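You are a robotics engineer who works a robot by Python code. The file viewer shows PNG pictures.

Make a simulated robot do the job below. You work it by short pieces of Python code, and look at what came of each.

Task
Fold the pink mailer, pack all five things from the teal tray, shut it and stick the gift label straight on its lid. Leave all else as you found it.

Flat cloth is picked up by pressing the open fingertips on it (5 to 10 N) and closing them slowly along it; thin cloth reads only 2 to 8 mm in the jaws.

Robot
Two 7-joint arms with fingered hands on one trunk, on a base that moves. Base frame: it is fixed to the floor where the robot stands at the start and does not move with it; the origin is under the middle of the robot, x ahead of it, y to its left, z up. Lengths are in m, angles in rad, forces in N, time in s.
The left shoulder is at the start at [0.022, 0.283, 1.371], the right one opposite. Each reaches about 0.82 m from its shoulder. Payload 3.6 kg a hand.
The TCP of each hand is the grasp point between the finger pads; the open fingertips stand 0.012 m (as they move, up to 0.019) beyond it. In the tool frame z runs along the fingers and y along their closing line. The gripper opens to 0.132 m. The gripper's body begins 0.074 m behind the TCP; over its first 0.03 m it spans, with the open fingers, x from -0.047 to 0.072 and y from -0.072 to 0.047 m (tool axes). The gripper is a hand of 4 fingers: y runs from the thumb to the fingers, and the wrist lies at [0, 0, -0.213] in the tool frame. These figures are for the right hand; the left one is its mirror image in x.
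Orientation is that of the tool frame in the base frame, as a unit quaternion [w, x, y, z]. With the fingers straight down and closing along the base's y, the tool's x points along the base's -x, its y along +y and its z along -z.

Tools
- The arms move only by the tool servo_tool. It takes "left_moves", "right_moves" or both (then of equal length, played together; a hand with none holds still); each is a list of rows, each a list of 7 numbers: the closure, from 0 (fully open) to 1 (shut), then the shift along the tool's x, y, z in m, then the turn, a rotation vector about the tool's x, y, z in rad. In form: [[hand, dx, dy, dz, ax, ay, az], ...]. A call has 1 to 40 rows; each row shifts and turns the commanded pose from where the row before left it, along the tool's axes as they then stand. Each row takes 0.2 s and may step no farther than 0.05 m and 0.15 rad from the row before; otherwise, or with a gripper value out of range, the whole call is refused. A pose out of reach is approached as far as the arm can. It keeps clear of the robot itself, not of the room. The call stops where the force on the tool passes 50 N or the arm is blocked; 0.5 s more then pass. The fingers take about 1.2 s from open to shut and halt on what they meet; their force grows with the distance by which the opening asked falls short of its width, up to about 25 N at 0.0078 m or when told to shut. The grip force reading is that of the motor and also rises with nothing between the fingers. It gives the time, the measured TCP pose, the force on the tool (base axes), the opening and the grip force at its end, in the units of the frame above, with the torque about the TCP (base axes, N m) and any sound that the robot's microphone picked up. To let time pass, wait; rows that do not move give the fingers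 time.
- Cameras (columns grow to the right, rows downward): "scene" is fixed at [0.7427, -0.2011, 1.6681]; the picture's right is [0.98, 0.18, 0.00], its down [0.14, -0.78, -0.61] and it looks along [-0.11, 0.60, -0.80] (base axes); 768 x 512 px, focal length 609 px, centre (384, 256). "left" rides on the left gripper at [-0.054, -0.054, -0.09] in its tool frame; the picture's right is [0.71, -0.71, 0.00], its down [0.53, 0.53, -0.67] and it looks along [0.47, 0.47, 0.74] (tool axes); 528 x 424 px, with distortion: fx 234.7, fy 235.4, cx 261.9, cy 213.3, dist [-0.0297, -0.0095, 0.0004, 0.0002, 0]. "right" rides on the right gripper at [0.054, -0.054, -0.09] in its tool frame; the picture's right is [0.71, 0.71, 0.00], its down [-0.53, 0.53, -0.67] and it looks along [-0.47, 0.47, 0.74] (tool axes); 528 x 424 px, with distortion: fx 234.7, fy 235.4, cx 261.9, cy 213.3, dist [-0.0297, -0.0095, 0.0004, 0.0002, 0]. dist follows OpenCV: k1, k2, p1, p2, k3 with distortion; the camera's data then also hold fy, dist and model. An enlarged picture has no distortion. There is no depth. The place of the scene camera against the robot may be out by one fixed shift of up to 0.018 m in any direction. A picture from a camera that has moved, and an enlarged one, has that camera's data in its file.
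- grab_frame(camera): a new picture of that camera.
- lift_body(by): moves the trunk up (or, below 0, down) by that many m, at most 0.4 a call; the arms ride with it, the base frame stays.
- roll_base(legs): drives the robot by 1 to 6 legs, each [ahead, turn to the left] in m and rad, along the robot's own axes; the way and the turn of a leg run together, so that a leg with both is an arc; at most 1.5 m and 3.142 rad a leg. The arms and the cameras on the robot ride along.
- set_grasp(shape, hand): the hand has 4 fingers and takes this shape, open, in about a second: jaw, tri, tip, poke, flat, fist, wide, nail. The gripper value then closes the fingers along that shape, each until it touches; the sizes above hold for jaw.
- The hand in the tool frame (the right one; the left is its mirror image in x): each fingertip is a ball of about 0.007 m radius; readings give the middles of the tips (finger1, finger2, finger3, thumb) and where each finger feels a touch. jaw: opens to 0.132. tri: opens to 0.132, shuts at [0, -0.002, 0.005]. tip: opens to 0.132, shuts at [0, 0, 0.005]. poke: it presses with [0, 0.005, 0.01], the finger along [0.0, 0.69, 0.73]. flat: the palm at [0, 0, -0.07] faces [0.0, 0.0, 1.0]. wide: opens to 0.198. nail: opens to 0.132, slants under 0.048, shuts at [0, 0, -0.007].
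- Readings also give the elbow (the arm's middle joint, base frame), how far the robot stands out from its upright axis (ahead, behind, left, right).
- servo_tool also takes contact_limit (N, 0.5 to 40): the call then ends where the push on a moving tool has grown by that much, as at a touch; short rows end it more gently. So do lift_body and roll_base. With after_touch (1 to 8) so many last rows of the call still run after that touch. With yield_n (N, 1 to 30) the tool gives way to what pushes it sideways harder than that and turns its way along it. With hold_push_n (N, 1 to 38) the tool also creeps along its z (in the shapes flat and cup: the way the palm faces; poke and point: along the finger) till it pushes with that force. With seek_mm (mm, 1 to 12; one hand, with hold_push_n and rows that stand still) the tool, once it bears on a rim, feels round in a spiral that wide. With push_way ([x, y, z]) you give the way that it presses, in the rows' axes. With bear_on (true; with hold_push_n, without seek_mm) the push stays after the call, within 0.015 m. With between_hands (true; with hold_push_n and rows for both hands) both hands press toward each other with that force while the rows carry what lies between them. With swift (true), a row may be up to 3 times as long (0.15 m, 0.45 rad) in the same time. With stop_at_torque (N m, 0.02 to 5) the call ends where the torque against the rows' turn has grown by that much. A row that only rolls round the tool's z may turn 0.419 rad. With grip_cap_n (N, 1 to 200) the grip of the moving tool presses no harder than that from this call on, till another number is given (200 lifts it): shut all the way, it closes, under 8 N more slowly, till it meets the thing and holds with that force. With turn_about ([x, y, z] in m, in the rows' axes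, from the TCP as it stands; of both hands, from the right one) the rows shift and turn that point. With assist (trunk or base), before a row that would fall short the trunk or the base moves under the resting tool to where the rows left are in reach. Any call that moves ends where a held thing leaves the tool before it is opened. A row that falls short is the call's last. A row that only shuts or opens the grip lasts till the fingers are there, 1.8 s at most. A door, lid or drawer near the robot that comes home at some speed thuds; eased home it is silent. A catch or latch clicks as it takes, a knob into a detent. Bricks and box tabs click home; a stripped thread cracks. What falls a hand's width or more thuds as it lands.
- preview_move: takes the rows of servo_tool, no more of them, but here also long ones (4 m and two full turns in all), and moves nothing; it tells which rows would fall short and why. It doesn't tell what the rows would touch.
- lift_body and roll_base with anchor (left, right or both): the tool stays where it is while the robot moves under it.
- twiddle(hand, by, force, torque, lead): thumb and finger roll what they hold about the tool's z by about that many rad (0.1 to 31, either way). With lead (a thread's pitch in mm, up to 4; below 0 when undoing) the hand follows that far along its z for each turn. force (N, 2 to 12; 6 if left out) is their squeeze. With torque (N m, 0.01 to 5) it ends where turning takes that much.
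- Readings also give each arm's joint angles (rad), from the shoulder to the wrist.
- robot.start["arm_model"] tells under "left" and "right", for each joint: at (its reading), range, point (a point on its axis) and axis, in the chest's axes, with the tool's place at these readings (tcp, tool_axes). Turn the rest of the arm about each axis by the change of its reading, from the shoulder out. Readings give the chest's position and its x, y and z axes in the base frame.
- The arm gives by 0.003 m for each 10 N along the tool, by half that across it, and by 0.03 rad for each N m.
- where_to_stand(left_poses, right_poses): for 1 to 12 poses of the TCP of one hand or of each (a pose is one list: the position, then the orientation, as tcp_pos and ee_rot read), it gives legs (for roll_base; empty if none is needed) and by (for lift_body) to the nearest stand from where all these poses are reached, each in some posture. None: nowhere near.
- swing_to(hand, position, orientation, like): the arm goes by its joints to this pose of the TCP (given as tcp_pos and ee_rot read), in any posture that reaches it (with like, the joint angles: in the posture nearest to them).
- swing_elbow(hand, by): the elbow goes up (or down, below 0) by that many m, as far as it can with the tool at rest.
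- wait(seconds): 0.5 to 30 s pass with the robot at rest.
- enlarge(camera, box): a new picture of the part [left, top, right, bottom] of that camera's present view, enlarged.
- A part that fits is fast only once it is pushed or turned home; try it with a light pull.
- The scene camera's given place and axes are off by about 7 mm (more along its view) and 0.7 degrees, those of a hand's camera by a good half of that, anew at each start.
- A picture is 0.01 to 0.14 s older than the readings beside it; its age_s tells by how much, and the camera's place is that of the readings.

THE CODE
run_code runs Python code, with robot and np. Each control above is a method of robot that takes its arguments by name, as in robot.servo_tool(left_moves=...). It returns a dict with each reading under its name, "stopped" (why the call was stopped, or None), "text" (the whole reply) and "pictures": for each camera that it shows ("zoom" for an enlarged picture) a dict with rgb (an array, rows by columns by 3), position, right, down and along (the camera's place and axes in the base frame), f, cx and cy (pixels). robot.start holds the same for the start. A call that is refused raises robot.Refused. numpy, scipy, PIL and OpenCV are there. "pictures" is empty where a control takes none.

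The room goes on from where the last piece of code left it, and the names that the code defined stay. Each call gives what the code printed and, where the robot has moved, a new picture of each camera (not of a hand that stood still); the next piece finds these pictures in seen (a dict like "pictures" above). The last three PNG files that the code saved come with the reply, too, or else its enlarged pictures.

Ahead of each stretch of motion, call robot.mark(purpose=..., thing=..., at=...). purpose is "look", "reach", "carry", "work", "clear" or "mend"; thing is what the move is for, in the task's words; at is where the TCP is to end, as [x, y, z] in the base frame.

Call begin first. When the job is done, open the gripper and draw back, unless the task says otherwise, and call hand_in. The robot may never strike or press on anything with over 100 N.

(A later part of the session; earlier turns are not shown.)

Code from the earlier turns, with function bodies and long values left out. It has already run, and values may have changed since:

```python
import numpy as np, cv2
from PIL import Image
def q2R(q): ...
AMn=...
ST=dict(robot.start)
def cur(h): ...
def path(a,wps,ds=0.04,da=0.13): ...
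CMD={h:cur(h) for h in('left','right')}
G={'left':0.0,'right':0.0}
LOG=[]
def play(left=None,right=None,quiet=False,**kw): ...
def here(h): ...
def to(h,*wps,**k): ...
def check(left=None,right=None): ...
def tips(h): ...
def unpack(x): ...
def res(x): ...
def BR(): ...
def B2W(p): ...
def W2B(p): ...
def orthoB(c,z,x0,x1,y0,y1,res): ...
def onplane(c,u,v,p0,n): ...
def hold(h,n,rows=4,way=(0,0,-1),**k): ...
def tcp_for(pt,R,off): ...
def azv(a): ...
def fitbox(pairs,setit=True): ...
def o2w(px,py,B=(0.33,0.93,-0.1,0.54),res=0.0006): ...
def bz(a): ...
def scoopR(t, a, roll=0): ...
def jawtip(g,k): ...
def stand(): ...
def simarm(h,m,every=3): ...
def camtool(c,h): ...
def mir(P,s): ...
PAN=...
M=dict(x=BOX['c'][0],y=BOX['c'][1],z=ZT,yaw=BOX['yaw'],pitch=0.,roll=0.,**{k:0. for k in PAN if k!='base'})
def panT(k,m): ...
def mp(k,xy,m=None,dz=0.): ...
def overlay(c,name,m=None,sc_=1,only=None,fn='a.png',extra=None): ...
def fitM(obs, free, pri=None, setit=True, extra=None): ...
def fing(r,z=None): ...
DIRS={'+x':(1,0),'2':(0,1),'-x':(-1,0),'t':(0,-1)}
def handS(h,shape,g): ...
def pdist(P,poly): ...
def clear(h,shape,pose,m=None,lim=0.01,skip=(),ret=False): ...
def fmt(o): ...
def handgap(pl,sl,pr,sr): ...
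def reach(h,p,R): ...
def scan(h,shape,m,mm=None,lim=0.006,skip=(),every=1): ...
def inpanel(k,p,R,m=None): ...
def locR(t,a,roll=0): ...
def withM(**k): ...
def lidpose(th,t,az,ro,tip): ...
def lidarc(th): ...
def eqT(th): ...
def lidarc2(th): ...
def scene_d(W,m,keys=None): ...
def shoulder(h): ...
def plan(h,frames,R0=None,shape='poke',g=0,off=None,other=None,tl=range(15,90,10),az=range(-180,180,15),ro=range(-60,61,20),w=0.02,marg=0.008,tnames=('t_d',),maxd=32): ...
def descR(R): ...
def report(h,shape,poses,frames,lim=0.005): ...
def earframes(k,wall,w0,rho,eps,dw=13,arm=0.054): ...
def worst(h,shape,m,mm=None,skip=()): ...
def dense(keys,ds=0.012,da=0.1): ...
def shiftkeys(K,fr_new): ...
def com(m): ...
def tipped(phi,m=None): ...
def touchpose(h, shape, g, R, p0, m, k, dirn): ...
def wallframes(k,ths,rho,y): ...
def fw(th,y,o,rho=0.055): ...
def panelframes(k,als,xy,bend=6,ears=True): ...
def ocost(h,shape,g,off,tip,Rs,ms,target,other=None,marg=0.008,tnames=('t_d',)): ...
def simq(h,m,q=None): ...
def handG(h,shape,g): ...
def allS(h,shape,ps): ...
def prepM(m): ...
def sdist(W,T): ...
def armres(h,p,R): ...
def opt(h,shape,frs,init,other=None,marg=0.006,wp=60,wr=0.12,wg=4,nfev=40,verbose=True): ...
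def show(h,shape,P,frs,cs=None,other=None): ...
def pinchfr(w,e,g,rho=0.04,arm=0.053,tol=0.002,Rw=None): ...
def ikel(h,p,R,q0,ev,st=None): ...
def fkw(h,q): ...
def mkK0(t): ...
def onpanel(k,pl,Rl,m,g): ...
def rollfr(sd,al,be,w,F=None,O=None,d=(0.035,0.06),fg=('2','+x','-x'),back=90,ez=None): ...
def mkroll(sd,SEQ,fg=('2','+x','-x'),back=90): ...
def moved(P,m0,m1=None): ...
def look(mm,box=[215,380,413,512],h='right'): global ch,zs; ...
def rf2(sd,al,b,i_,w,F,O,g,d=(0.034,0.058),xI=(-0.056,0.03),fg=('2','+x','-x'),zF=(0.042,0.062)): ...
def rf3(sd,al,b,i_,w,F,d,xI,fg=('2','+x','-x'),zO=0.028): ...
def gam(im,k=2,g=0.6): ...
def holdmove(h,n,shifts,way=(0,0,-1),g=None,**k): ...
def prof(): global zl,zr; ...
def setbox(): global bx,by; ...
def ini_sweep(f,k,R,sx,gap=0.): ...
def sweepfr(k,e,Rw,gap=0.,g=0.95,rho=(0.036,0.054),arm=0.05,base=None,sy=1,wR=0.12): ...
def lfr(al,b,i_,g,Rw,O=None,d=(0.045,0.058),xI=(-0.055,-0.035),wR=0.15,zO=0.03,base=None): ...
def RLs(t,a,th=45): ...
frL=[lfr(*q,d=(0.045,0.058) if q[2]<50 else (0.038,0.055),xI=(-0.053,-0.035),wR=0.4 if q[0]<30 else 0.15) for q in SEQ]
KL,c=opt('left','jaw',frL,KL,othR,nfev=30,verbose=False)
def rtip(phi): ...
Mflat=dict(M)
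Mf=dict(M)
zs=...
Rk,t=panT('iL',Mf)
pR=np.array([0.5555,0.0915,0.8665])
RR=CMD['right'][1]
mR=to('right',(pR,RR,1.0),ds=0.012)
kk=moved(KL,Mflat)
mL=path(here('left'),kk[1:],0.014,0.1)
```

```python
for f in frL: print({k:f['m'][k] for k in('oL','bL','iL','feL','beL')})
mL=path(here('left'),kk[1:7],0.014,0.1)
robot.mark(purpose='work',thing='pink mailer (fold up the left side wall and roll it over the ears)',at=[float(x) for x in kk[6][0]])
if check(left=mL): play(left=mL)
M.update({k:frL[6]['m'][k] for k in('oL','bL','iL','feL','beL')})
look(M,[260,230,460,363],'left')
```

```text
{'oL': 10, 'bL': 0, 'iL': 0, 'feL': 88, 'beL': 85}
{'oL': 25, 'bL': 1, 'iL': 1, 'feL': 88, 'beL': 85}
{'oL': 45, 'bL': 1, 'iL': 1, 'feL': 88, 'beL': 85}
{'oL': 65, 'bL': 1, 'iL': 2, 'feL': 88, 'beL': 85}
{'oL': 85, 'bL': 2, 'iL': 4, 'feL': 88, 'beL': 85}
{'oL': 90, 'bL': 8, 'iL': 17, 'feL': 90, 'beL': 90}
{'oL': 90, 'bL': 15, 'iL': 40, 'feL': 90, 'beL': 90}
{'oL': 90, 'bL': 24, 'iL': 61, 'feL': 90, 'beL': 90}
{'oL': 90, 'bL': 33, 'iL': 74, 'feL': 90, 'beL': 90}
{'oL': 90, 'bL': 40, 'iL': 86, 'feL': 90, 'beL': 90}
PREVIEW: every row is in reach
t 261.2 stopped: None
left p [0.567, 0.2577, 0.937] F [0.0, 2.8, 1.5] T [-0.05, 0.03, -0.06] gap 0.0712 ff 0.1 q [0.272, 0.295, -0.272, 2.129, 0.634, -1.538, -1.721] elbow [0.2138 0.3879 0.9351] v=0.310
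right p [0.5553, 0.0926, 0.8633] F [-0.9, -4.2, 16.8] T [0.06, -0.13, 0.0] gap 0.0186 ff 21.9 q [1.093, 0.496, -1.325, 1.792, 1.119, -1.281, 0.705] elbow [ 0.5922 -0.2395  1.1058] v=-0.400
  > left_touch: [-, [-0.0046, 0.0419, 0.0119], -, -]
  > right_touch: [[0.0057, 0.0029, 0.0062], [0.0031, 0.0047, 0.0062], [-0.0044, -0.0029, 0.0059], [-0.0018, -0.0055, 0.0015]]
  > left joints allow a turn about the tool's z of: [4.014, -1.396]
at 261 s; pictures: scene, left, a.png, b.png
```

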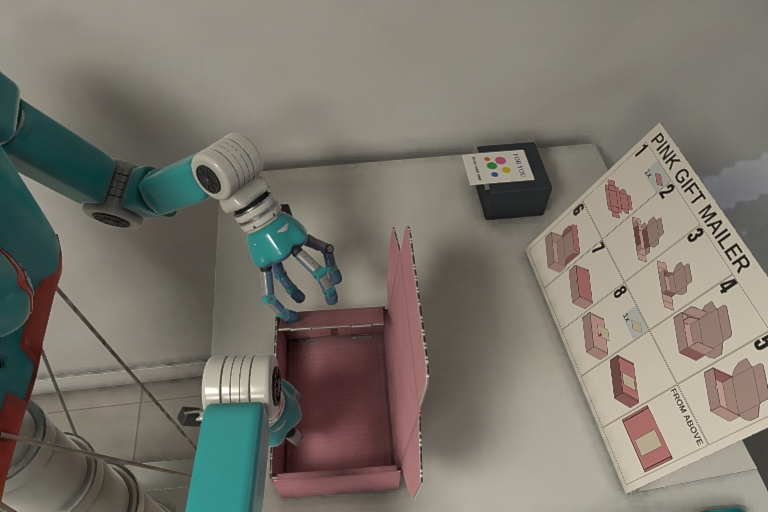

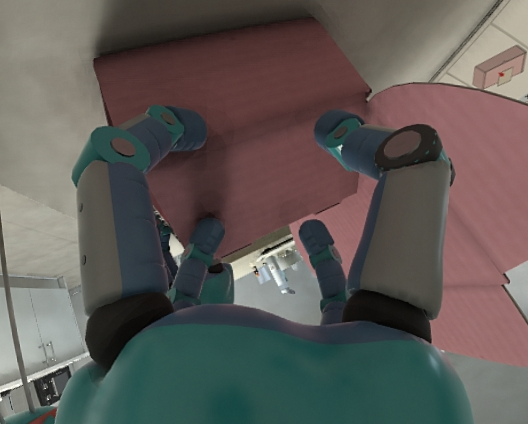

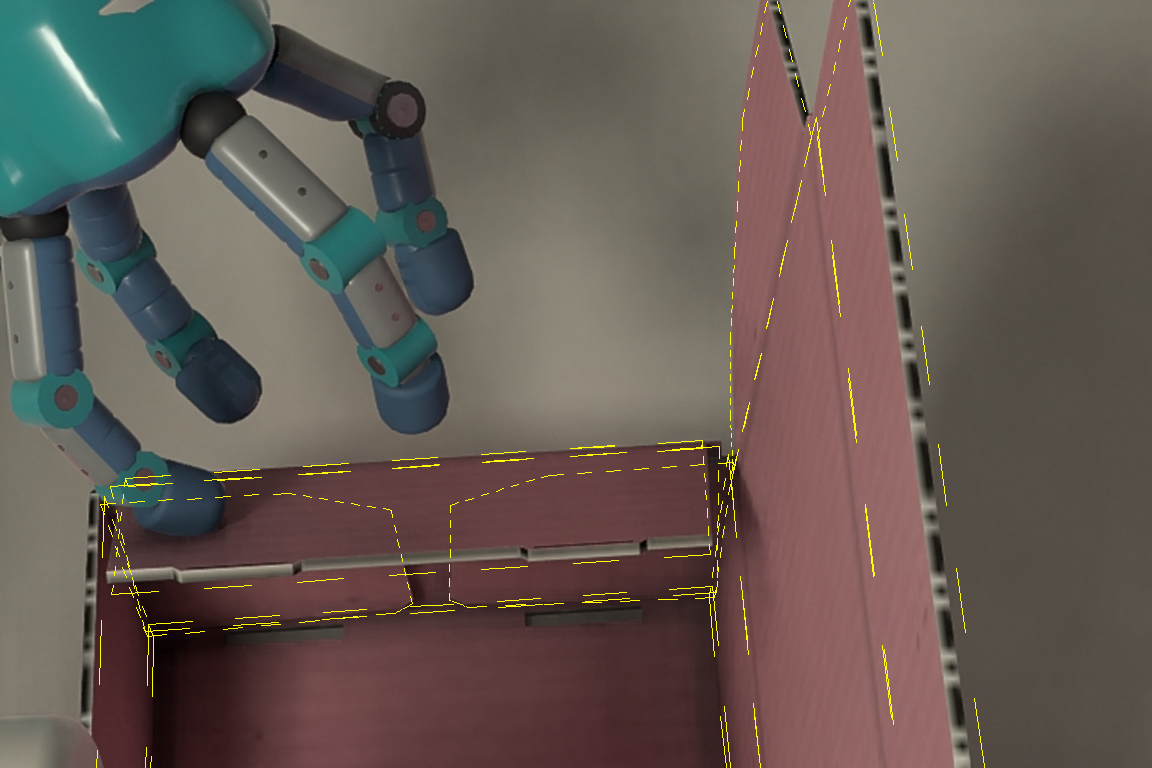

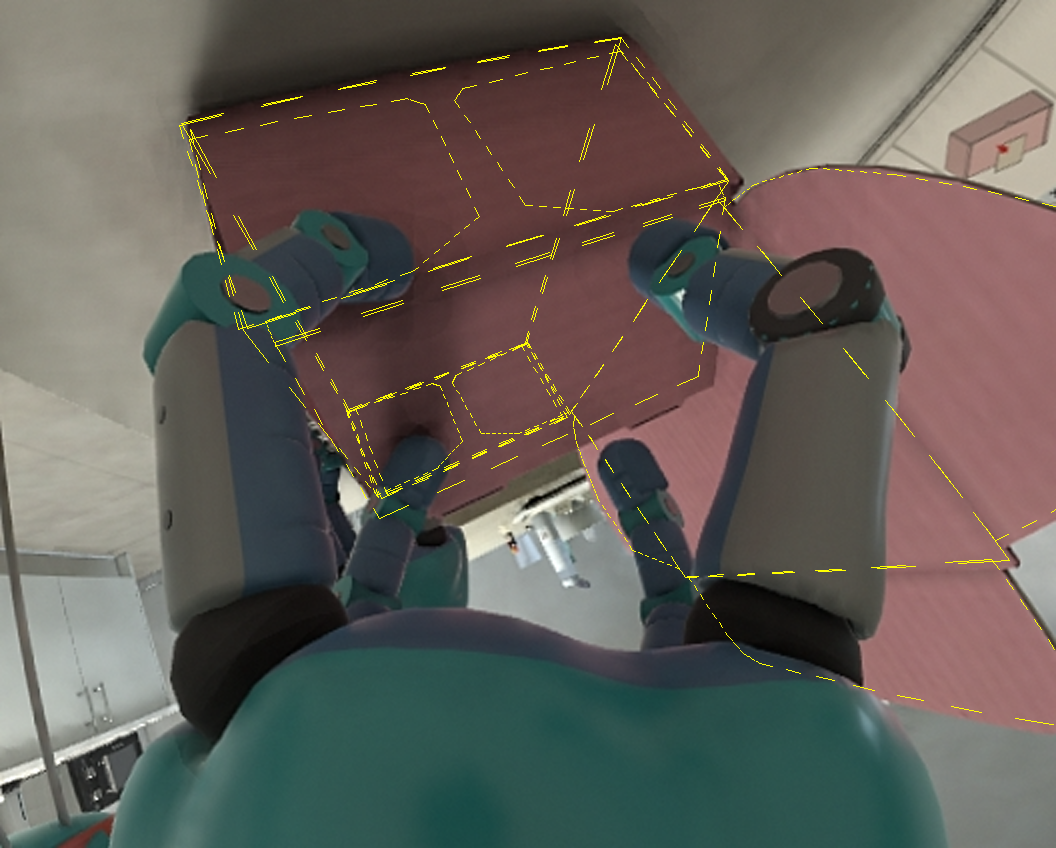

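```python
mL=path(here('left'),kk[7:],0.012,0.1)
robot.mark(purpose='work',thing='pink mailer (roll the left inner wall over the ears)',at=[float(x) for x in kk[-1][0]])
if check(left=mL): play(left=mL)
M.update({k:frL[-1]['m'][k] for k in('oL','bL','iL','feL','beL')})
look(M,[260,270,430,383],'left')
```

```text
PREVIEW: every row is in reach
t 263.0 stopped: None
left p [0.5725, 0.2415, 0.885] F [-1.2, -0.8, 1.9] T [-0.07, 0.03, 0.0] gap 0.0733 ff 0.0 q [0.342, 0.26, -0.403, 1.977, 0.513, -1.614, -1.688] elbow [0.2392 0.377  0.9423] v=0.292
right p [0.5555, 0.0926, 0.8633] F [-0.5, -3.2, 16.4] T [0.04, -0.14, -0.05] gap 0.0186 ff 22.1 q [1.093, 0.496, -1.323, 1.792, 1.119, -1.281, 0.705] elbow [ 0.5922 -0.2395  1.1058] v=-0.400
  > left_touch: [-, [-0.004, 0.048, 0.0128], -, -]
  > right_touch: [[0.0061, 0.0026, 0.006], [0.0034, 0.0046, 0.0057], [-0.0049, -0.0028, 0.006], [-0.0017, -0.0059, 0.0007]]
  > left joints allow a turn about the tool's z of: [3.84, -1.222]
at 263 s; pictures: scene, left, a.png, b.png
```

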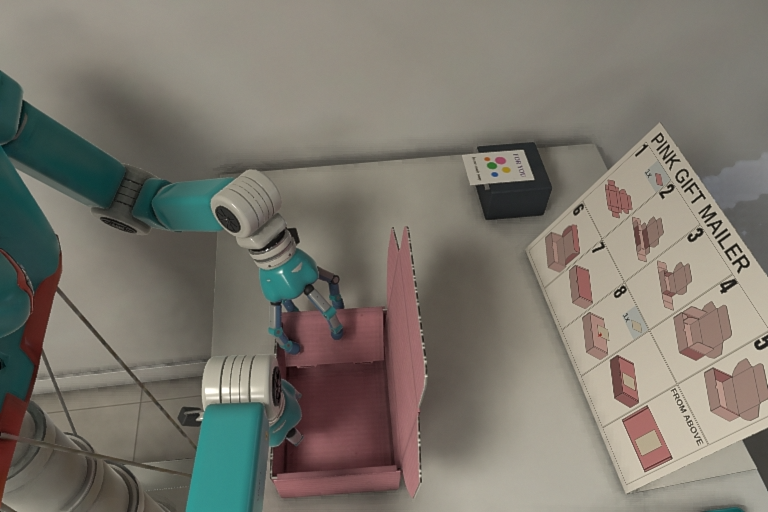

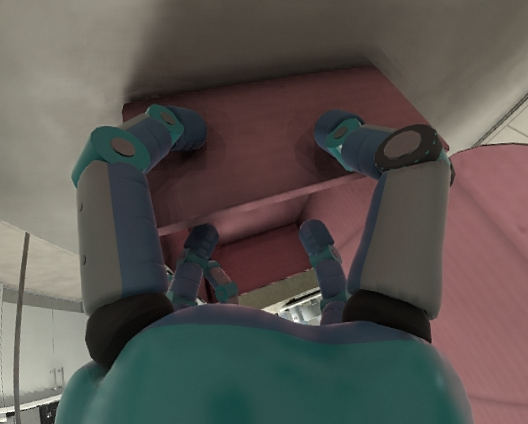

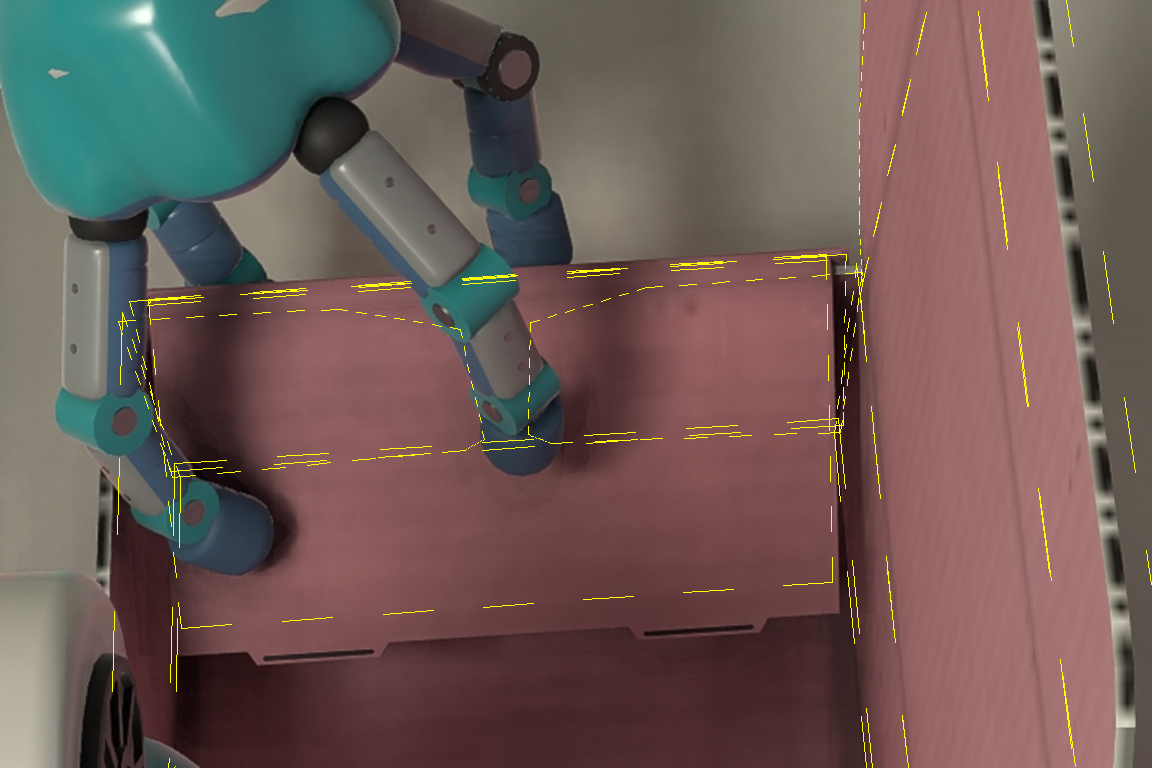

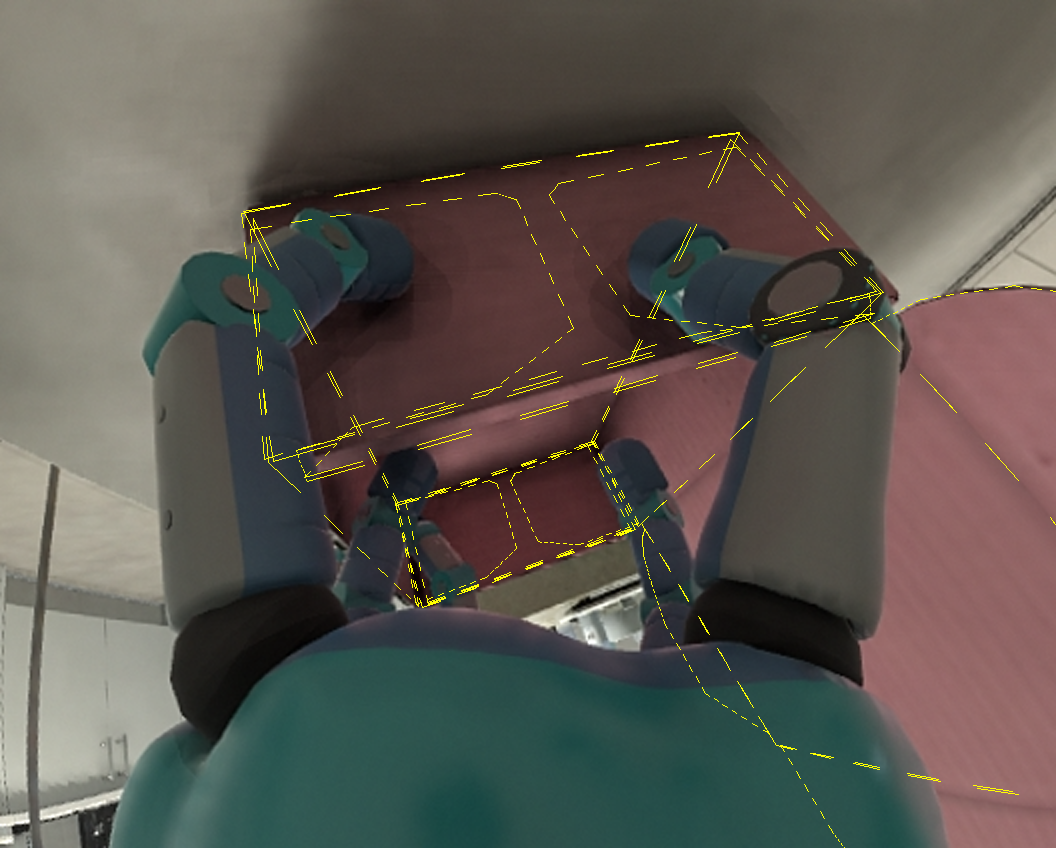

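```python
obs=[(zs,'scene',838/1.5,612/1.5,'iL',(0.07,0.2707)),(zs,'scene',178/1.5,656/1.5,'iL',(-0.07,0.2707)),(zs,'scene',846/1.5,250/1.5,'oL',(0.0775,0.1934)),
(ch,'left',247/2,208/2,'base',(-0.0775,0.1202)),(ch,'left',746/2,130/2,'base',(0.0775,0.1202)),(ch,'left',899/2,298/2,'oL',(0.0775,0.1934))]
fitM(obs,['x','y','yaw','oL','iL'],pri={'yaw':(15.1,1.0)})
print(W2B(tips('left')[0]),W2B(tips('left')[1]),W2B(tips('left')[2]),W2B(tips('left')[3]))
for k in('iL','oL'):
    Rk,t=panT(k,M);print(k,np.round((tips('left')-t)@Rk,4))
for r in LOG[-34:-10]:
    print(r.get('time'),np.round(r.get('right_tcp_pos'),4),r.get('right_ft_force'),r.get('right_finger_gap'),r.get('right_finger_force'),'|L',r.get('left_tcp_pos'),r.get('left_ft_force'))
```

```text
{'x': 0.6234, 'y': 0.1476, 'yaw': 15.3, 'oL': 92.5, 'iL': 73.4} res mm [ 1.1 -3.2  0.7 -2.2  1.3  2.9 -1.   0.8 -0.2 -0.5 -7.  -0.1]
[-0.0485  0.1287  0.0376] [-0.0554  0.0688  0.0583] [0.0035 0.0755 0.0813] [0.0078 0.1325 0.0597]
iL [[-0.0485  0.2025  0.0412]
 [-0.0554  0.2474 -0.0036]
 [ 0.0035  0.2313 -0.0214]
 [ 0.0078  0.1894  0.023 ]]
oL [[-0.0485  0.1586 -0.0114]
 [-0.0554  0.1819  0.0475]
 [ 0.0035  0.2046  0.0398]
 [ 0.0078  0.1804 -0.0162]]
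167.2 [ 0.5781 -0.0116  0.8966] [-0.4, 0.2, -0.9] 0.1158 0.1 |L [0.5584, 0.2773, 0.8443] [0.1, 1.2, 22.3]
169.1 [0.5615 0.0194 0.9027] [0.7, -0.9, 1.3] 0.125 0.0 |L [0.5578, 0.2779, 0.8415] [-1.3, 1.0, 22.7]
172.1 [0.564  0.0561 0.8887] [-0.4, -3.9, 6.3] 0.0645 0.2 |L [0.5567, 0.2795, 0.8341] [-1.3, 4.6, 23.3]
173.1 [0.5651 0.0599 0.887 ] [-0.4, -0.2, 2.3] 0.088 0.1 |L [0.5568, 0.2794, 0.8337] [-2.4, 5.8, 28.3]
175.0 [0.5667 0.0606 0.8791] [-4.3, -2.2, 8.9] 0.0727 5.8 |L [0.5567, 0.2794, 0.8337] [0.5, 5.6, 27.0]
180.8 [0.5668 0.0606 0.879 ] [-3.2, -1.5, 8.5] 0.0726 5.0 |L [0.5567, 0.2794, 0.8337] [0.7, 6.2, 26.0]
184.9 [0.5888 0.0619 0.8898] [-1.7, -0.4, -0.4] 0.0795 0.0 |L [0.5568, 0.2793, 0.8336] [-1.3, 5.0, 26.7]
187.2 [0.59   0.0688 0.8618] [-2.0, -0.5, 3.4] 0.0793 0.0 |L [0.5568, 0.2793, 0.8337] [-1.0, 4.9, 27.7]
190.7 [0.5799 0.0595 0.8559] [-3.4, -0.8, 3.1] 0.0465 10.2 |L [0.5568, 0.2793, 0.8337] [-0.6, 4.2, 28.6]
192.2 [0.5794 0.0578 0.8548] [-3.6, -3.6, 1.3] 0.0441 19.5 |L [0.5569, 0.2793, 0.8338] [-0.2, 3.8, 26.9]
196.5 [0.5815 0.0581 0.8545] [0.3, 0.7, 0.6] 0.0406 20.3 |L [0.6591, 0.0966, 0.9181] [0.1, -0.2, 0.3]
197.6 [0.5815 0.0581 0.8545] [0.7, -0.4, 1.2] 0.0406 20.2 |L [0.6637, 0.0898, 0.9148] [-0.3, -0.2, 2.2]
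199.7 [0.5823 0.0575 0.8549] [3.5, -2.0, 0.5] 0.04 20.1 |L [0.6609, 0.0847, 0.9086] [-7.9, -1.6, 23.2]
202.2 [0.5809 0.0585 0.8556] [-1.0, -1.1, -0.3] 0.0383 20.1 |L [0.6598, 0.0931, 0.9079] [2.9, -0.9, 33.7]
204.4 [0.5818 0.0587 0.8519] [-3.2, -5.0, 7.0] 0.0385 20.1 |L [0.6607, 0.0947, 0.9069] [7.5, -0.6, 32.7]
205.7 [0.5824 0.0607 0.8505] [-1.0, 0.2, 1.7] 0.0383 20.5 |L [0.6577, 0.0965, 0.9115] [-0.4, 0.0, 0.2]
212.9 [0.5824 0.0603 0.8504] [0.7, 0.7, 2.3] 0.0383 19.7 |L [0.669, 0.0844, 0.9121] [-0.4, 0.8, 3.7]
215.5 [0.5827 0.0585 0.8515] [2.4, -1.2, 1.7] 0.0376 20.1 |L [0.6719, 0.0837, 0.9108] [2.5, 2.8, 36.9]
223.6 [0.5835 0.0603 0.8504] [0.0, 0.5, 0.9] 0.0376 20.0 |L [0.6621, 0.1017, 0.9293] [0.4, 0.0, 0.8]
226.3 [0.5845 0.0607 0.8515] [0.0, -1.3, -0.8] 0.0456 0.0 |L [0.6621, 0.102, 0.9287] [0.6, 0.6, -0.8]
231.0 [0.5512 0.1373 0.8656] [-0.2, -1.2, -0.2] 0.0186 22.1 |L [0.5809, 0.2957, 0.9455] [-0.7, -0.4, 0.5]
232.5 [0.5525 0.0908 0.8653] [-0.2, -0.3, -0.3] 0.0187 22.3 |L [0.5808, 0.2957, 0.9455] [0.3, 0.0, -0.8]
233.4 [0.5528 0.0923 0.8639] [0.0, -4.8, 18.5] 0.0189 21.8 |L [0.5811, 0.2945, 0.9454] [0.2, 0.1, -0.1]
238.1 [0.5528 0.0924 0.8638] [-0.1, -4.4, 17.2] 0.0189 21.6 |L [0.6348, 0.2363, 0.8712] [-1.0, -0.3, -0.6]
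at 263 s; pictures: none, as the robot has not moved
```

```python
M['iL']=76;M['oL']=91.5;setbox()
def sq(t,a,g,x,zt,yo=0.1312,th=45):
    R=RLs(t,a,th);T=np.array([jawtip(g,k) for k in('t','-x','2','+x')])@R.T;Tb=T@BR()
    p=np.array([x,yo-Tb[:2,1].min(),zt-Tb[:,2].mean()]);return (B2W(p),R,g)
KS=[sq(26,-25,0.48,-0.025,0.05),sq(22,-8,0.55,-0.026,0.041),sq(20,0,0.66,-0.028,0.036),sq(20,0,0.76,-0.03,0.034)]
for ps in [here('left')]+KS:
    Tb=np.array([W2B(ps[0]+ps[1]@jawtip(ps[2],k)) for k in('t','-x','2','+x')])
    # smallest inner wall angle that clears the inner fingers
    for be in np.arange(100,181,1.):
        b=np.interp(be,[85,107,126,170],[24,33,40,48]);m=withM(oL=90,bL=b,iL=be-b);o=clear('left','jaw',ps,m,0.0)
        if not any(k[1]=='iL' for k in o): break
    print(np.round(W2B(ps[0]),3),descR(ps[1]),be,np.round(Tb,3).tolist(),fmt(clear('left','jaw',ps,m,0.008)),handgap(ps,'jaw',here('right'),'jaw'))
mL=path(here('left'),KS,0.008,0.08);print(len(mL));simarm('left',mL,3);check(left=mL)
```

```text
[-0.024  0.106  0.061] (30, -45, -90) 126.0 [[0.009, 0.134, 0.057], [-0.048, 0.13, 0.036], [-0.053, 0.073, 0.057], [0.005, 0.077, 0.079]] 2_d/iL:0 -x_d/oL:2 2_m/front:4 -x_d/feL:5 t_d/oL:6 2_d/front:6 (np.float64(0.073), '2_d', '2_m')
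[-0.025  0.105  0.054] (26, -25, -110) 138.0 [[0.005, 0.133, 0.056], [-0.049, 0.131, 0.033], [-0.051, 0.074, 0.044], [0.003, 0.076, 0.067]] 2_m/front:-3 2_d/iL:0 -x_d/oL:2 t_d/oL:5 -x_d/feL:6 2_d/front:6 2_p/front:6 (np.float64(0.072), '2_m', '2_m')
[-0.026  0.106  0.046] (22, -8, -127) 150.0 [[0.0, 0.132, 0.049], [-0.048, 0.131, 0.03], [-0.049, 0.079, 0.033], [-0.0, 0.08, 0.052]] 2_m/front:-5 2_p/front:-4 2_d/iL:1 -x_d/oL:2 t_d/oL:3 -x_d/feL:6 t_d/beL:7 t_d/feL:8 (np.float64(0.072), '2_m', '2_m')
[-0.028  0.11   0.041] (20, 0, -135) 161.0 [[-0.007, 0.131, 0.043], [-0.046, 0.131, 0.029], [-0.046, 0.09, 0.029], [-0.007, 0.09, 0.043]] 2_p/front:-5 2_m/front:-4 2_d/iL:0 t_d/oL:2 -x_d/oL:2 +x_d/iL:5 -x_d/feL:6 t_d/feL:6 (np.float64(0.078), '2_p', '2_m')
[-0.03   0.115  0.039] (20, 0, -135) 171.0 [[-0.013, 0.131, 0.04], [-0.043, 0.131, 0.028], [-0.043, 0.099, 0.028], [-0.013, 0.099, 0.04]] 2_p/front:-5 2_m/front:-3 2_d/iL:0 +x_d/iL:2 -x_d/oL:2 t_d/oL:2 -x_d/feL:6 t_d/feL:6 (np.float64(0.084), 'wrist', 'wrist')
7
0 [ 0.34  0.26 -0.45  1.97  0.44 -1.62 -1.67] e0.0000 elbow u0.337 v0.295 z0.942
3 [ 0.39  0.24 -0.56  1.94  0.27 -1.72 -1.6 ] e0.0000 elbow u0.351 v0.284 z0.946
6 [ 0.43  0.23 -0.61  1.89  0.22 -1.81 -1.59] e0.0001 elbow u0.361 v0.279 z0.951
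PREVIEW: every row is in reach
at 263 s; pictures: scene
```

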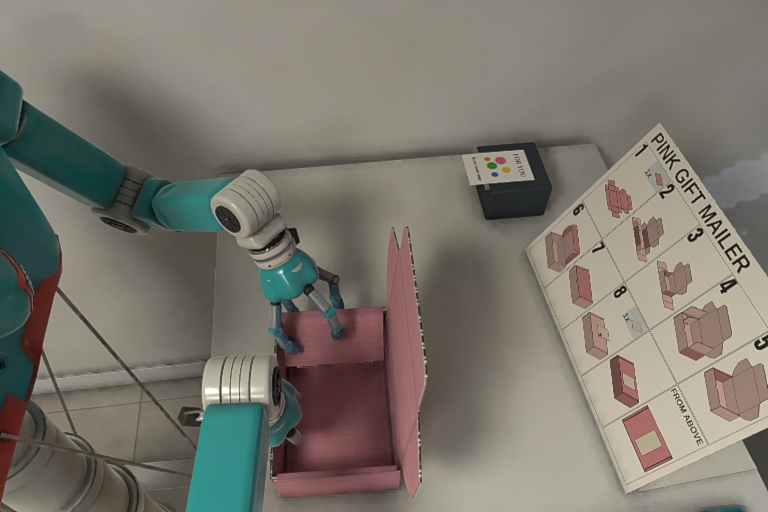

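```python
print(AMn['left']['rng'],AMn['right']['rng'])
KS=[sq(26,-25,0.48,-0.016,0.051),sq(22,-8,0.55,-0.014,0.042),sq(20,0,0.66,-0.016,0.037),sq(20,0,0.76,-0.017,0.035)]
for ps in KS:
    Tb=np.array([W2B(ps[0]+ps[1]@jawtip(ps[2],k)) for k in('t','-x','2','+x')])
    for be in np.arange(100,181,1.):
        b=np.interp(be,[85,107,126,170],[24,33,40,48]);m=withM(oL=90,bL=b,iL=be-b);o=clear('left','jaw',ps,m,0.0)
        if not any(k[1]=='iL' for k in o): break
    print(np.round(W2B(ps[0]),3),descR(ps[1]),be,np.round(Tb,3).tolist(),fmt(clear('left','jaw',ps,m,0.008)),handgap(ps,'jaw',here('right'),'jaw'))
for r in LOG:
    if r.get('time') in(196.5,202.2,204.4,215.5): print(r['time'],descR(q2R(r['left_ee_rot'])),descR(q2R(r['right_ee_rot'])),r['left_finger_gap'],r['left_fingertips'],r.get('left_touch'),r.get('right_touch'))
mP=withM(oL=90,bL=60,iL=113);Lp=sq(20,0,0.8,-0.017,0.035)
res=[]
for t in(15,25,35,45):
  for a in(50,70,90,110):
    for th in(0,45,90,135,180,-45,-90,-135):
      for x in(0.035,0.045):
        R=RLs(t,a,th);p=B2W([x,0.115,0.088])-R@np.array([0,0,0.004]);ps=(p,R,1.0)
        o=clear('right','jaw',ps,mP,0.02,skip=[(f+'_d',k) for f in DIRS for k in('oL','bL','iL','beL')]+[(f+'_m',k) for f in DIRS for k in('oL','bL','iL','beL')])
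        hg=handgap(Lp,'jaw',ps,'jaw')[0];res.append((min(min(o.values(),default=0.02),hg),t,a,th,x,fmt(o),hg))
res.sort(key=lambda r:-r[0])
for r in res[:14]:
    R=RLs(*r[1:4]);print(r,reach('right',B2W([r[4],0.115,0.088]),R))
```

```text
[[-1.1519  2.9671]
 [-0.4014  2.5656]
 [-2.5656  2.5656]
 [ 0.0349  2.5133]
 [-2.8623  2.8623]
 [-2.0071  2.0071]
 [-3.002   3.002 ]] [[-1.1519  2.9671]
 [-0.4014  2.5656]
 [-2.5656  2.5656]
 [ 0.0349  2.5133]
 [-2.8623  2.8623]
 [-2.0071  2.0071]
 [-3.002   3.002 ]]
[-0.016  0.105  0.055] (26, -25, -110) 137.0 [[0.014, 0.133, 0.057], [-0.04, 0.131, 0.034], [-0.042, 0.074, 0.045], [0.012, 0.076, 0.068]] 2_d/iL:0 -x_d/oL:2 t_d/oL:5 -x_d/feL:6 2_m/front:6 t_d/beL:8 (np.float64(0.071), '2_m', '2_m')
[-0.014  0.106  0.047] (22, -8, -127) 149.0 [[0.012, 0.132, 0.05], [-0.036, 0.131, 0.031], [-0.037, 0.079, 0.034], [0.012, 0.08, 0.053]] 2_d/iL:0 -x_d/oL:2 t_d/oL:3 -x_d/feL:6 t_d/beL:6 2_p/front:6 2_m/front:7 (np.float64(0.07), '2_m', '2_m')
[-0.016  0.11   0.042] (20, 0, -135) 161.0 [[0.005, 0.131, 0.044], [-0.034, 0.131, 0.03], [-0.034, 0.09, 0.03], [0.005, 0.09, 0.044]] 2_d/iL:1 t_d/oL:2 -x_d/oL:2 +x_d/iL:5 -x_d/feL:6 t_d/beL:6 2_p/front:7 (np.float64(0.076), '2_p', '2_m')
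[-0.017  0.115  0.04 ] (20, 0, -135) 171.0 [[-0.0, 0.131, 0.041], [-0.03, 0.131, 0.029], [-0.03, 0.099, 0.029], [-0.0, 0.099, 0.041]] 2_d/iL:0 +x_d/iL:2 -x_d/oL:2 t_d/oL:2 -x_d/feL:6 t_d/beL:7 t_d/feL:7 (np.float64(0.083), '2_p', '2_m')
196.5 (18, -59, -62) (14, 66, -8) 0.0048 [[-0.0063, 0.0003, 0.0042], [0.0005, 0.0062, 0.0037], [0.0056, 0.0, 0.0028], [0.0003, -0.0057, 0.0042]] None [[0.017, 0.0036, 0.0052], [-0.0032, 0.0193, 0.0039], [-0.0152, 0.0039, 0.0074], [0.0032, -0.0091, -0.0007]]
202.2 (19, -58, -64) (14, 65, -8) 0.0037 [[-0.0029, 0.0005, 0.0003], [0.0, 0.0101, 0.0054], [0.0089, 0.0009, 0.0044], [0.0007, -0.0098, 0.0066]] [[-0.0007, -0.0005, 0.0073], None, [0.0078, -0.0034, 0.0128], None] [[0.0143, 0.0031, 0.0043], [-0.0026, 0.0092, -0.0023], [-0.0138, 0.0042, 0.0066], [0.003, -0.0078, -0.0016]]
204.4 (19, -57, -64) (14, 65, -8) 0.003 [[-0.0069, 0.0, 0.0029], [0.0, 0.0101, 0.0054], [0.0068, -0.0002, 0.0042], [0.0007, -0.0098, 0.0066]] [[-0.0039, 0.0001, 0.0101], [-0.0023, 0.0088, 0.0125], [0.0053, -0.0045, 0.0119], None] [[0.0151, 0.0038, 0.0045], [-0.0027, 0.0116, -0.0017], [-0.0127, 0.0039, 0.0058], None]
215.5 (18, -75, -54) (14, 64, -7) 0.0248 [[-0.0163, -0.0005, 0.0033], [0.0002, 0.0195, 0.0055], [0.0198, 0.0002, 0.0051], [-0.0002, -0.0173, 0.0048]] [[-0.0142, -0.004, 0.0105], None, None, [-0.0043, -0.0167, 0.0108]] [[0.0104, 0.0043, 0.0033], [-0.0031, 0.01, -0.0018], [-0.0122, 0.0036, 0.006], None]
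(np.float64(0.009385233358464896), 15, 70, 135, 0.045, '2_m/lid:9 2_p/lid:10 +x_m/flL:11 +x_p/flL:12 body/lid:14 body/flL:16 2_d/lid:17 +x_d/flL:18 2_m/flL:19 2_d/flL:19 +x_p/lid:19', np.float64(0.012)) q[ 1.3  -0.11 -1.    0.74  1.1  -1.29  1.8 ] e0.0000 elbow z1.135 v-0.204
(np.float64(0.009385233358464896), 15, 70, -45, 0.045, 't_m/lid:9 t_p/lid:10 -x_m/flL:11 -x_p/flL:12 body/lid:14 body/flL:16 t_d/lid:17 -x_d/flL:18 t_m/flL:19 t_d/flL:19 -x_p/lid:19', np.float64(0.012)) q[ 1.44 -0.05 -1.33  0.74  1.46 -1.14 -1.29] e0.0001 elbow z1.167 v-0.207
(np.float64(0.009), 15, 50, 135, 0.045, '2_m/lid:13 2_p/lid:14 +x_m/flL:15 +x_p/flL:16 2_d/lid:18 +x_d/flL:19', np.float64(0.009)) q[ 1.28 -0.11 -1.02  0.81  0.99 -1.31  1.88] e0.0001 elbow z1.130 v-0.205
(np.float64(0.009), 15, 50, -45, 0.045, 't_m/lid:13 t_p/lid:14 -x_m/flL:15 -x_p/flL:16 t_d/lid:18 -x_d/flL:19', np.float64(0.009)) q[ 1.45 -0.04 -1.39  0.81  1.39 -1.13 -1.18] e0.0000 elbow z1.172 v-0.208
(np.float64(0.008), 25, 70, 135, 0.045, '2_m/lid:11 2_p/lid:11 +x_m/flL:14 +x_p/flL:15 +x_p/lid:17 2_d/lid:17 +x_m/lid:18 body/lid:19 +x_d/flL:19 2_d/flL:20', np.float64(0.008)) q[ 1.18  0.01 -0.99  1.    1.05 -1.18  1.87] e0.0001 elbow z1.106 v-0.249
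(np.float64(0.008), 25, 70, -45, 0.045, 't_m/lid:11 t_p/lid:11 -x_m/flL:14 -x_p/flL:15 -x_p/lid:17 t_d/lid:17 -x_m/lid:18 body/lid:19 -x_d/flL:19 t_d/flL:20', np.float64(0.008)) q[ 1.37  0.1  -1.37  1.    1.41 -0.96 -1.18] e0.0000 elbow z1.159 v-0.255
(np.float64(0.006), 15, 90, 135, 0.035, 'wrist/tuck:15 2_p/lid:16 body/lid:16 2_m/lid:16 body/flL:17 +x_p/flL:17 +x_m/flL:17', np.float64(0.006)) q[ 1.32 -0.12 -0.99  0.68  1.2  -1.32  1.75] e0.0000 elbow z1.140 v-0.200
(np.float64(0.006), 15, 90, -45, 0.035, 'wrist/tuck:15 t_p/lid:16 body/lid:16 t_m/lid:16 body/flL:17 -x_p/flL:17 -x_m/flL:17', np.float64(0.006)) q[ 1.43 -0.07 -1.29  0.68  1.53 -1.19 -1.36] e0.0000 elbow z1.165 v-0.203
(np.float64(0.005), 35, 70, 135, 0.045, '2_m/lid:11 2_p/lid:13 +x_m/flL:18 2_d/lid:18 +x_m/lid:18 +x_p/flL:19 +x_p/lid:19', np.float64(0.005)) q[ 1.06  0.09 -0.97  1.16  1.   -1.04  1.88] e0.0000 elbow z1.079 v-0.283
(np.float64(0.005), 35, 70, -45, 0.045, 't_m/lid:11 t_p/lid:13 -x_m/flL:18 t_d/lid:18 -x_m/lid:18 -x_p/flL:19 -x_p/lid:19', np.float64(0.005)) q[ 1.34  0.21 -1.43  1.16  1.37 -0.73 -1.1 ] e0.0001 elbow z1.154 v-0.290
(np.float64(0.004806287549753194), 15, 90, 135, 0.045, 'wrist/tuck:5 2_p/lid:6 body/lid:6 2_m/lid:6 body/flL:7 +x_p/flL:7 +x_m/flL:8 +x_p/lid:13 body/tuck:14 2_d/lid:16 +x_d/flL:17 +x_m/lid:17 2_m/flL:18 2_d/flL:18 wrist/lid:18', np.float64(0.015)) q[ 1.35 -0.15 -0.98  0.56  1.23 -1.3   1.68] e0.0002 elbow z1.148 v-0.187
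(np.float64(0.004806287549753194), 15, 90, -45, 0.045, 'wrist/tuck:5 t_p/lid:6 body/lid:6 t_m/lid:6 body/flL:7 -x_p/flL:7 -x_m/flL:8 -x_p/lid:13 body/tuck:14 t_d/lid:16 -x_d/flL:17 -x_m/lid:17 t_m/flL:18 t_d/flL:18 wrist/lid:18', np.float64(0.015)) q[ 1.44 -0.11 -1.27  0.56  1.55 -1.2  -1.44] e0.0000 elbow z1.167 v-0.189
(np.float64(0.004), 15, 70, 135, 0.035, '2_m/lid:19 2_p/lid:20', np.float64(0.004)) q[ 1.28 -0.08 -1.01  0.82  1.08 -1.32  1.86] e0.0000 elbow z1.129 v-0.212
(np.float64(0.004), 15, 70, -45, 0.035, 't_m/lid:19 t_p/lid:20', np.float64(0.004)) q[ 1.43 -0.02 -1.35  0.83  1.45 -1.14 -1.23] e0.0000 elbow z1.167 v-0.216
at 263 s; pictures: none, as the robot has not moved
```

```python
KS2=KS+[(B2W([-0.017,0.1168,0.0395]),KS[-1][1],1.0)]
mL=path(here('left'),KS,0.007,0.07)
robot.mark(purpose='work',thing='pink mailer (press the left inner wall out against the ears)',at=[float(x) for x in KS2[-1][0]])
if check(left=mL):
    play(left=mL,grip_cap_n=12)
M.update(oL=90,bL=48,iL=120)
look(M,[260,270,430,383],'left')
```

```text
PREVIEW: every row is in reach
t 265.3 stopped: None
left p [0.5771, 0.2506, 0.8644] F [0.4, -4.1, 7.0] T [-0.21, -0.05, 0.03] gap 0.0412 ff 12.6 q [0.468, 0.223, -0.59, 1.864, 0.237, -1.803, -1.599] elbow [0.2766 0.3699 0.9537] v=0.275
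right p [0.5556, 0.0928, 0.8632] F [0.7, -0.4, 17.6] T [0.05, -0.12, -0.05] gap 0.0186 ff 22.4 q [1.091, 0.496, -1.325, 1.792, 1.115, -1.278, 0.705] elbow [ 0.5922 -0.2395  1.1058] v=-0.400
  > left_touch: [[-0.0188, 0.0031, 0.0031], [-0.0035, 0.0208, 0.0096], [0.0154, -0.0044, 0.0077], [0.0029, -0.0193, 0.0032]]
  > right_touch: [[0.0062, 0.0024, 0.0058], [0.0031, 0.0052, 0.006], [-0.0051, -0.0032, 0.006], [-0.0018, -0.0054, 0.0009]]
  > left joints allow a turn about the tool's z of: [3.142, -1.222]
at 265 s; pictures: scene, left, a.png, b.png
```

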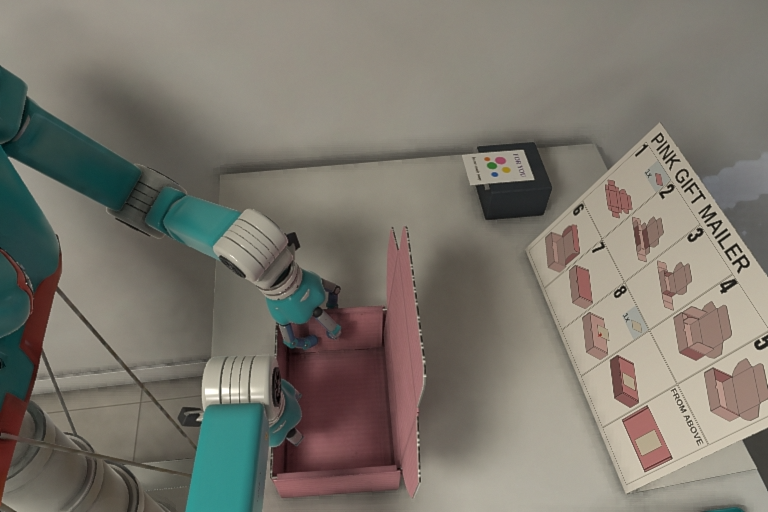

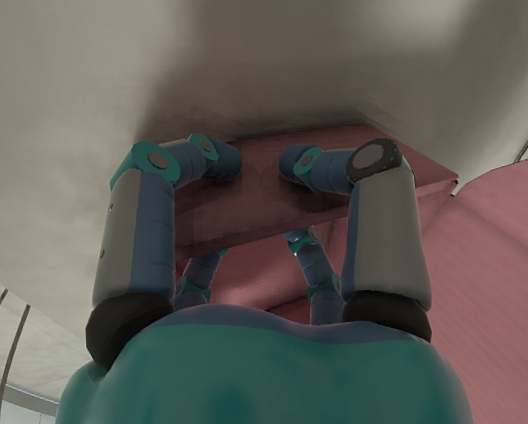

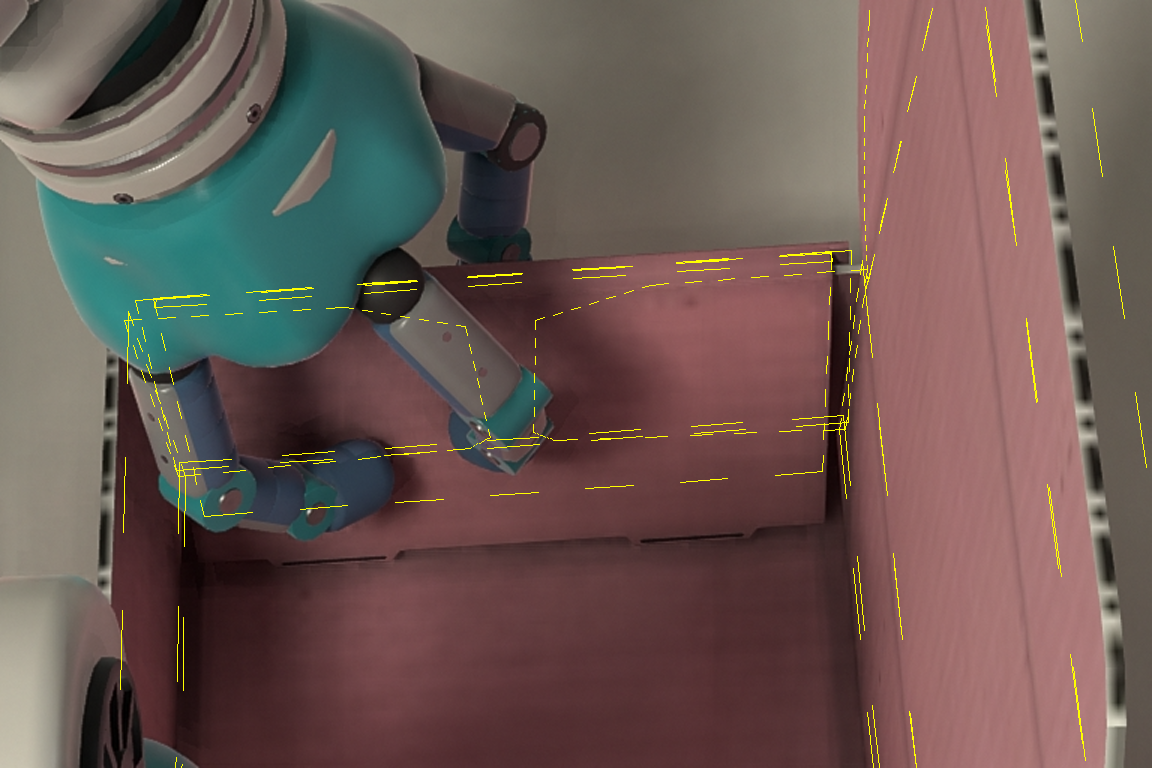

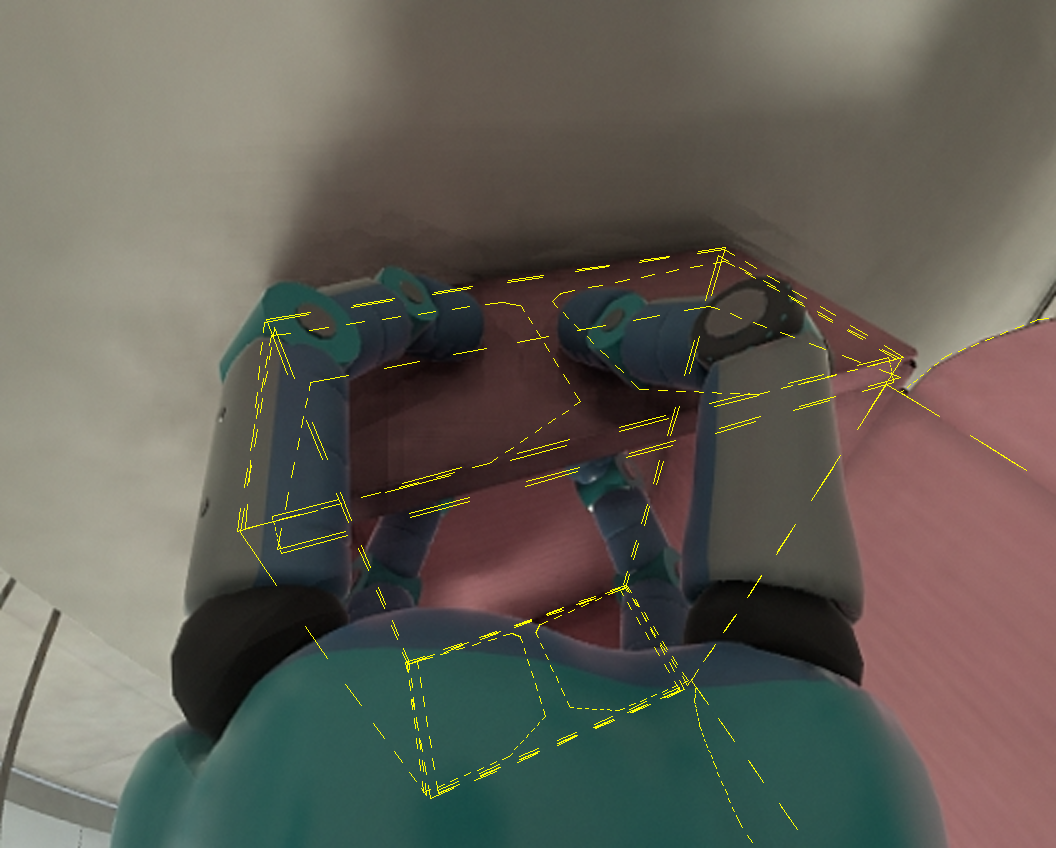

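```python
obs=[(zs,'scene',825/1.5,521/1.5,'iL',(0.07,0.2707)),(zs,'scene',200/1.5,562/1.5,'iL',(-0.07,0.2707)),(zs,'scene',847/1.5,242/1.5,'oL',(0.0775,0.1934))]
fitM(obs,['oL','iL'],setit=False)
z1=robot.enlarge(camera='scene',box=[360,295,410,360])['pictures']['zoom'];Image.fromarray(gam(z1['rgb'],1.5,0.7)).save('a.png')
z2=robot.enlarge(camera='left',box=[390,130,490,220])['pictures']['zoom'];Image.fromarray(gam(z2['rgb'],1.5,0.7)).save('b.png')
z3=robot.enlarge(camera='right',box=[400,110,528,260])['pictures']['zoom'];Image.fromarray(gam(z3['rgb'],1.5,0.7)).save('c.png')
print(np.round([W2B(t) for t in tips('left')],4))
```

```text
{'oL': 88.2, 'iL': 106.2} res mm [ 0.6 -0.6 -0.   0.5  0.6 -0. ]
[[-0.0309  0.1276  0.0341]
 [-0.0315  0.0955  0.0354]
 [-0.0044  0.0986  0.047 ]
 [-0.0018  0.1271  0.0452]]
at 265 s; pictures: a.png, b.png, c.png
```

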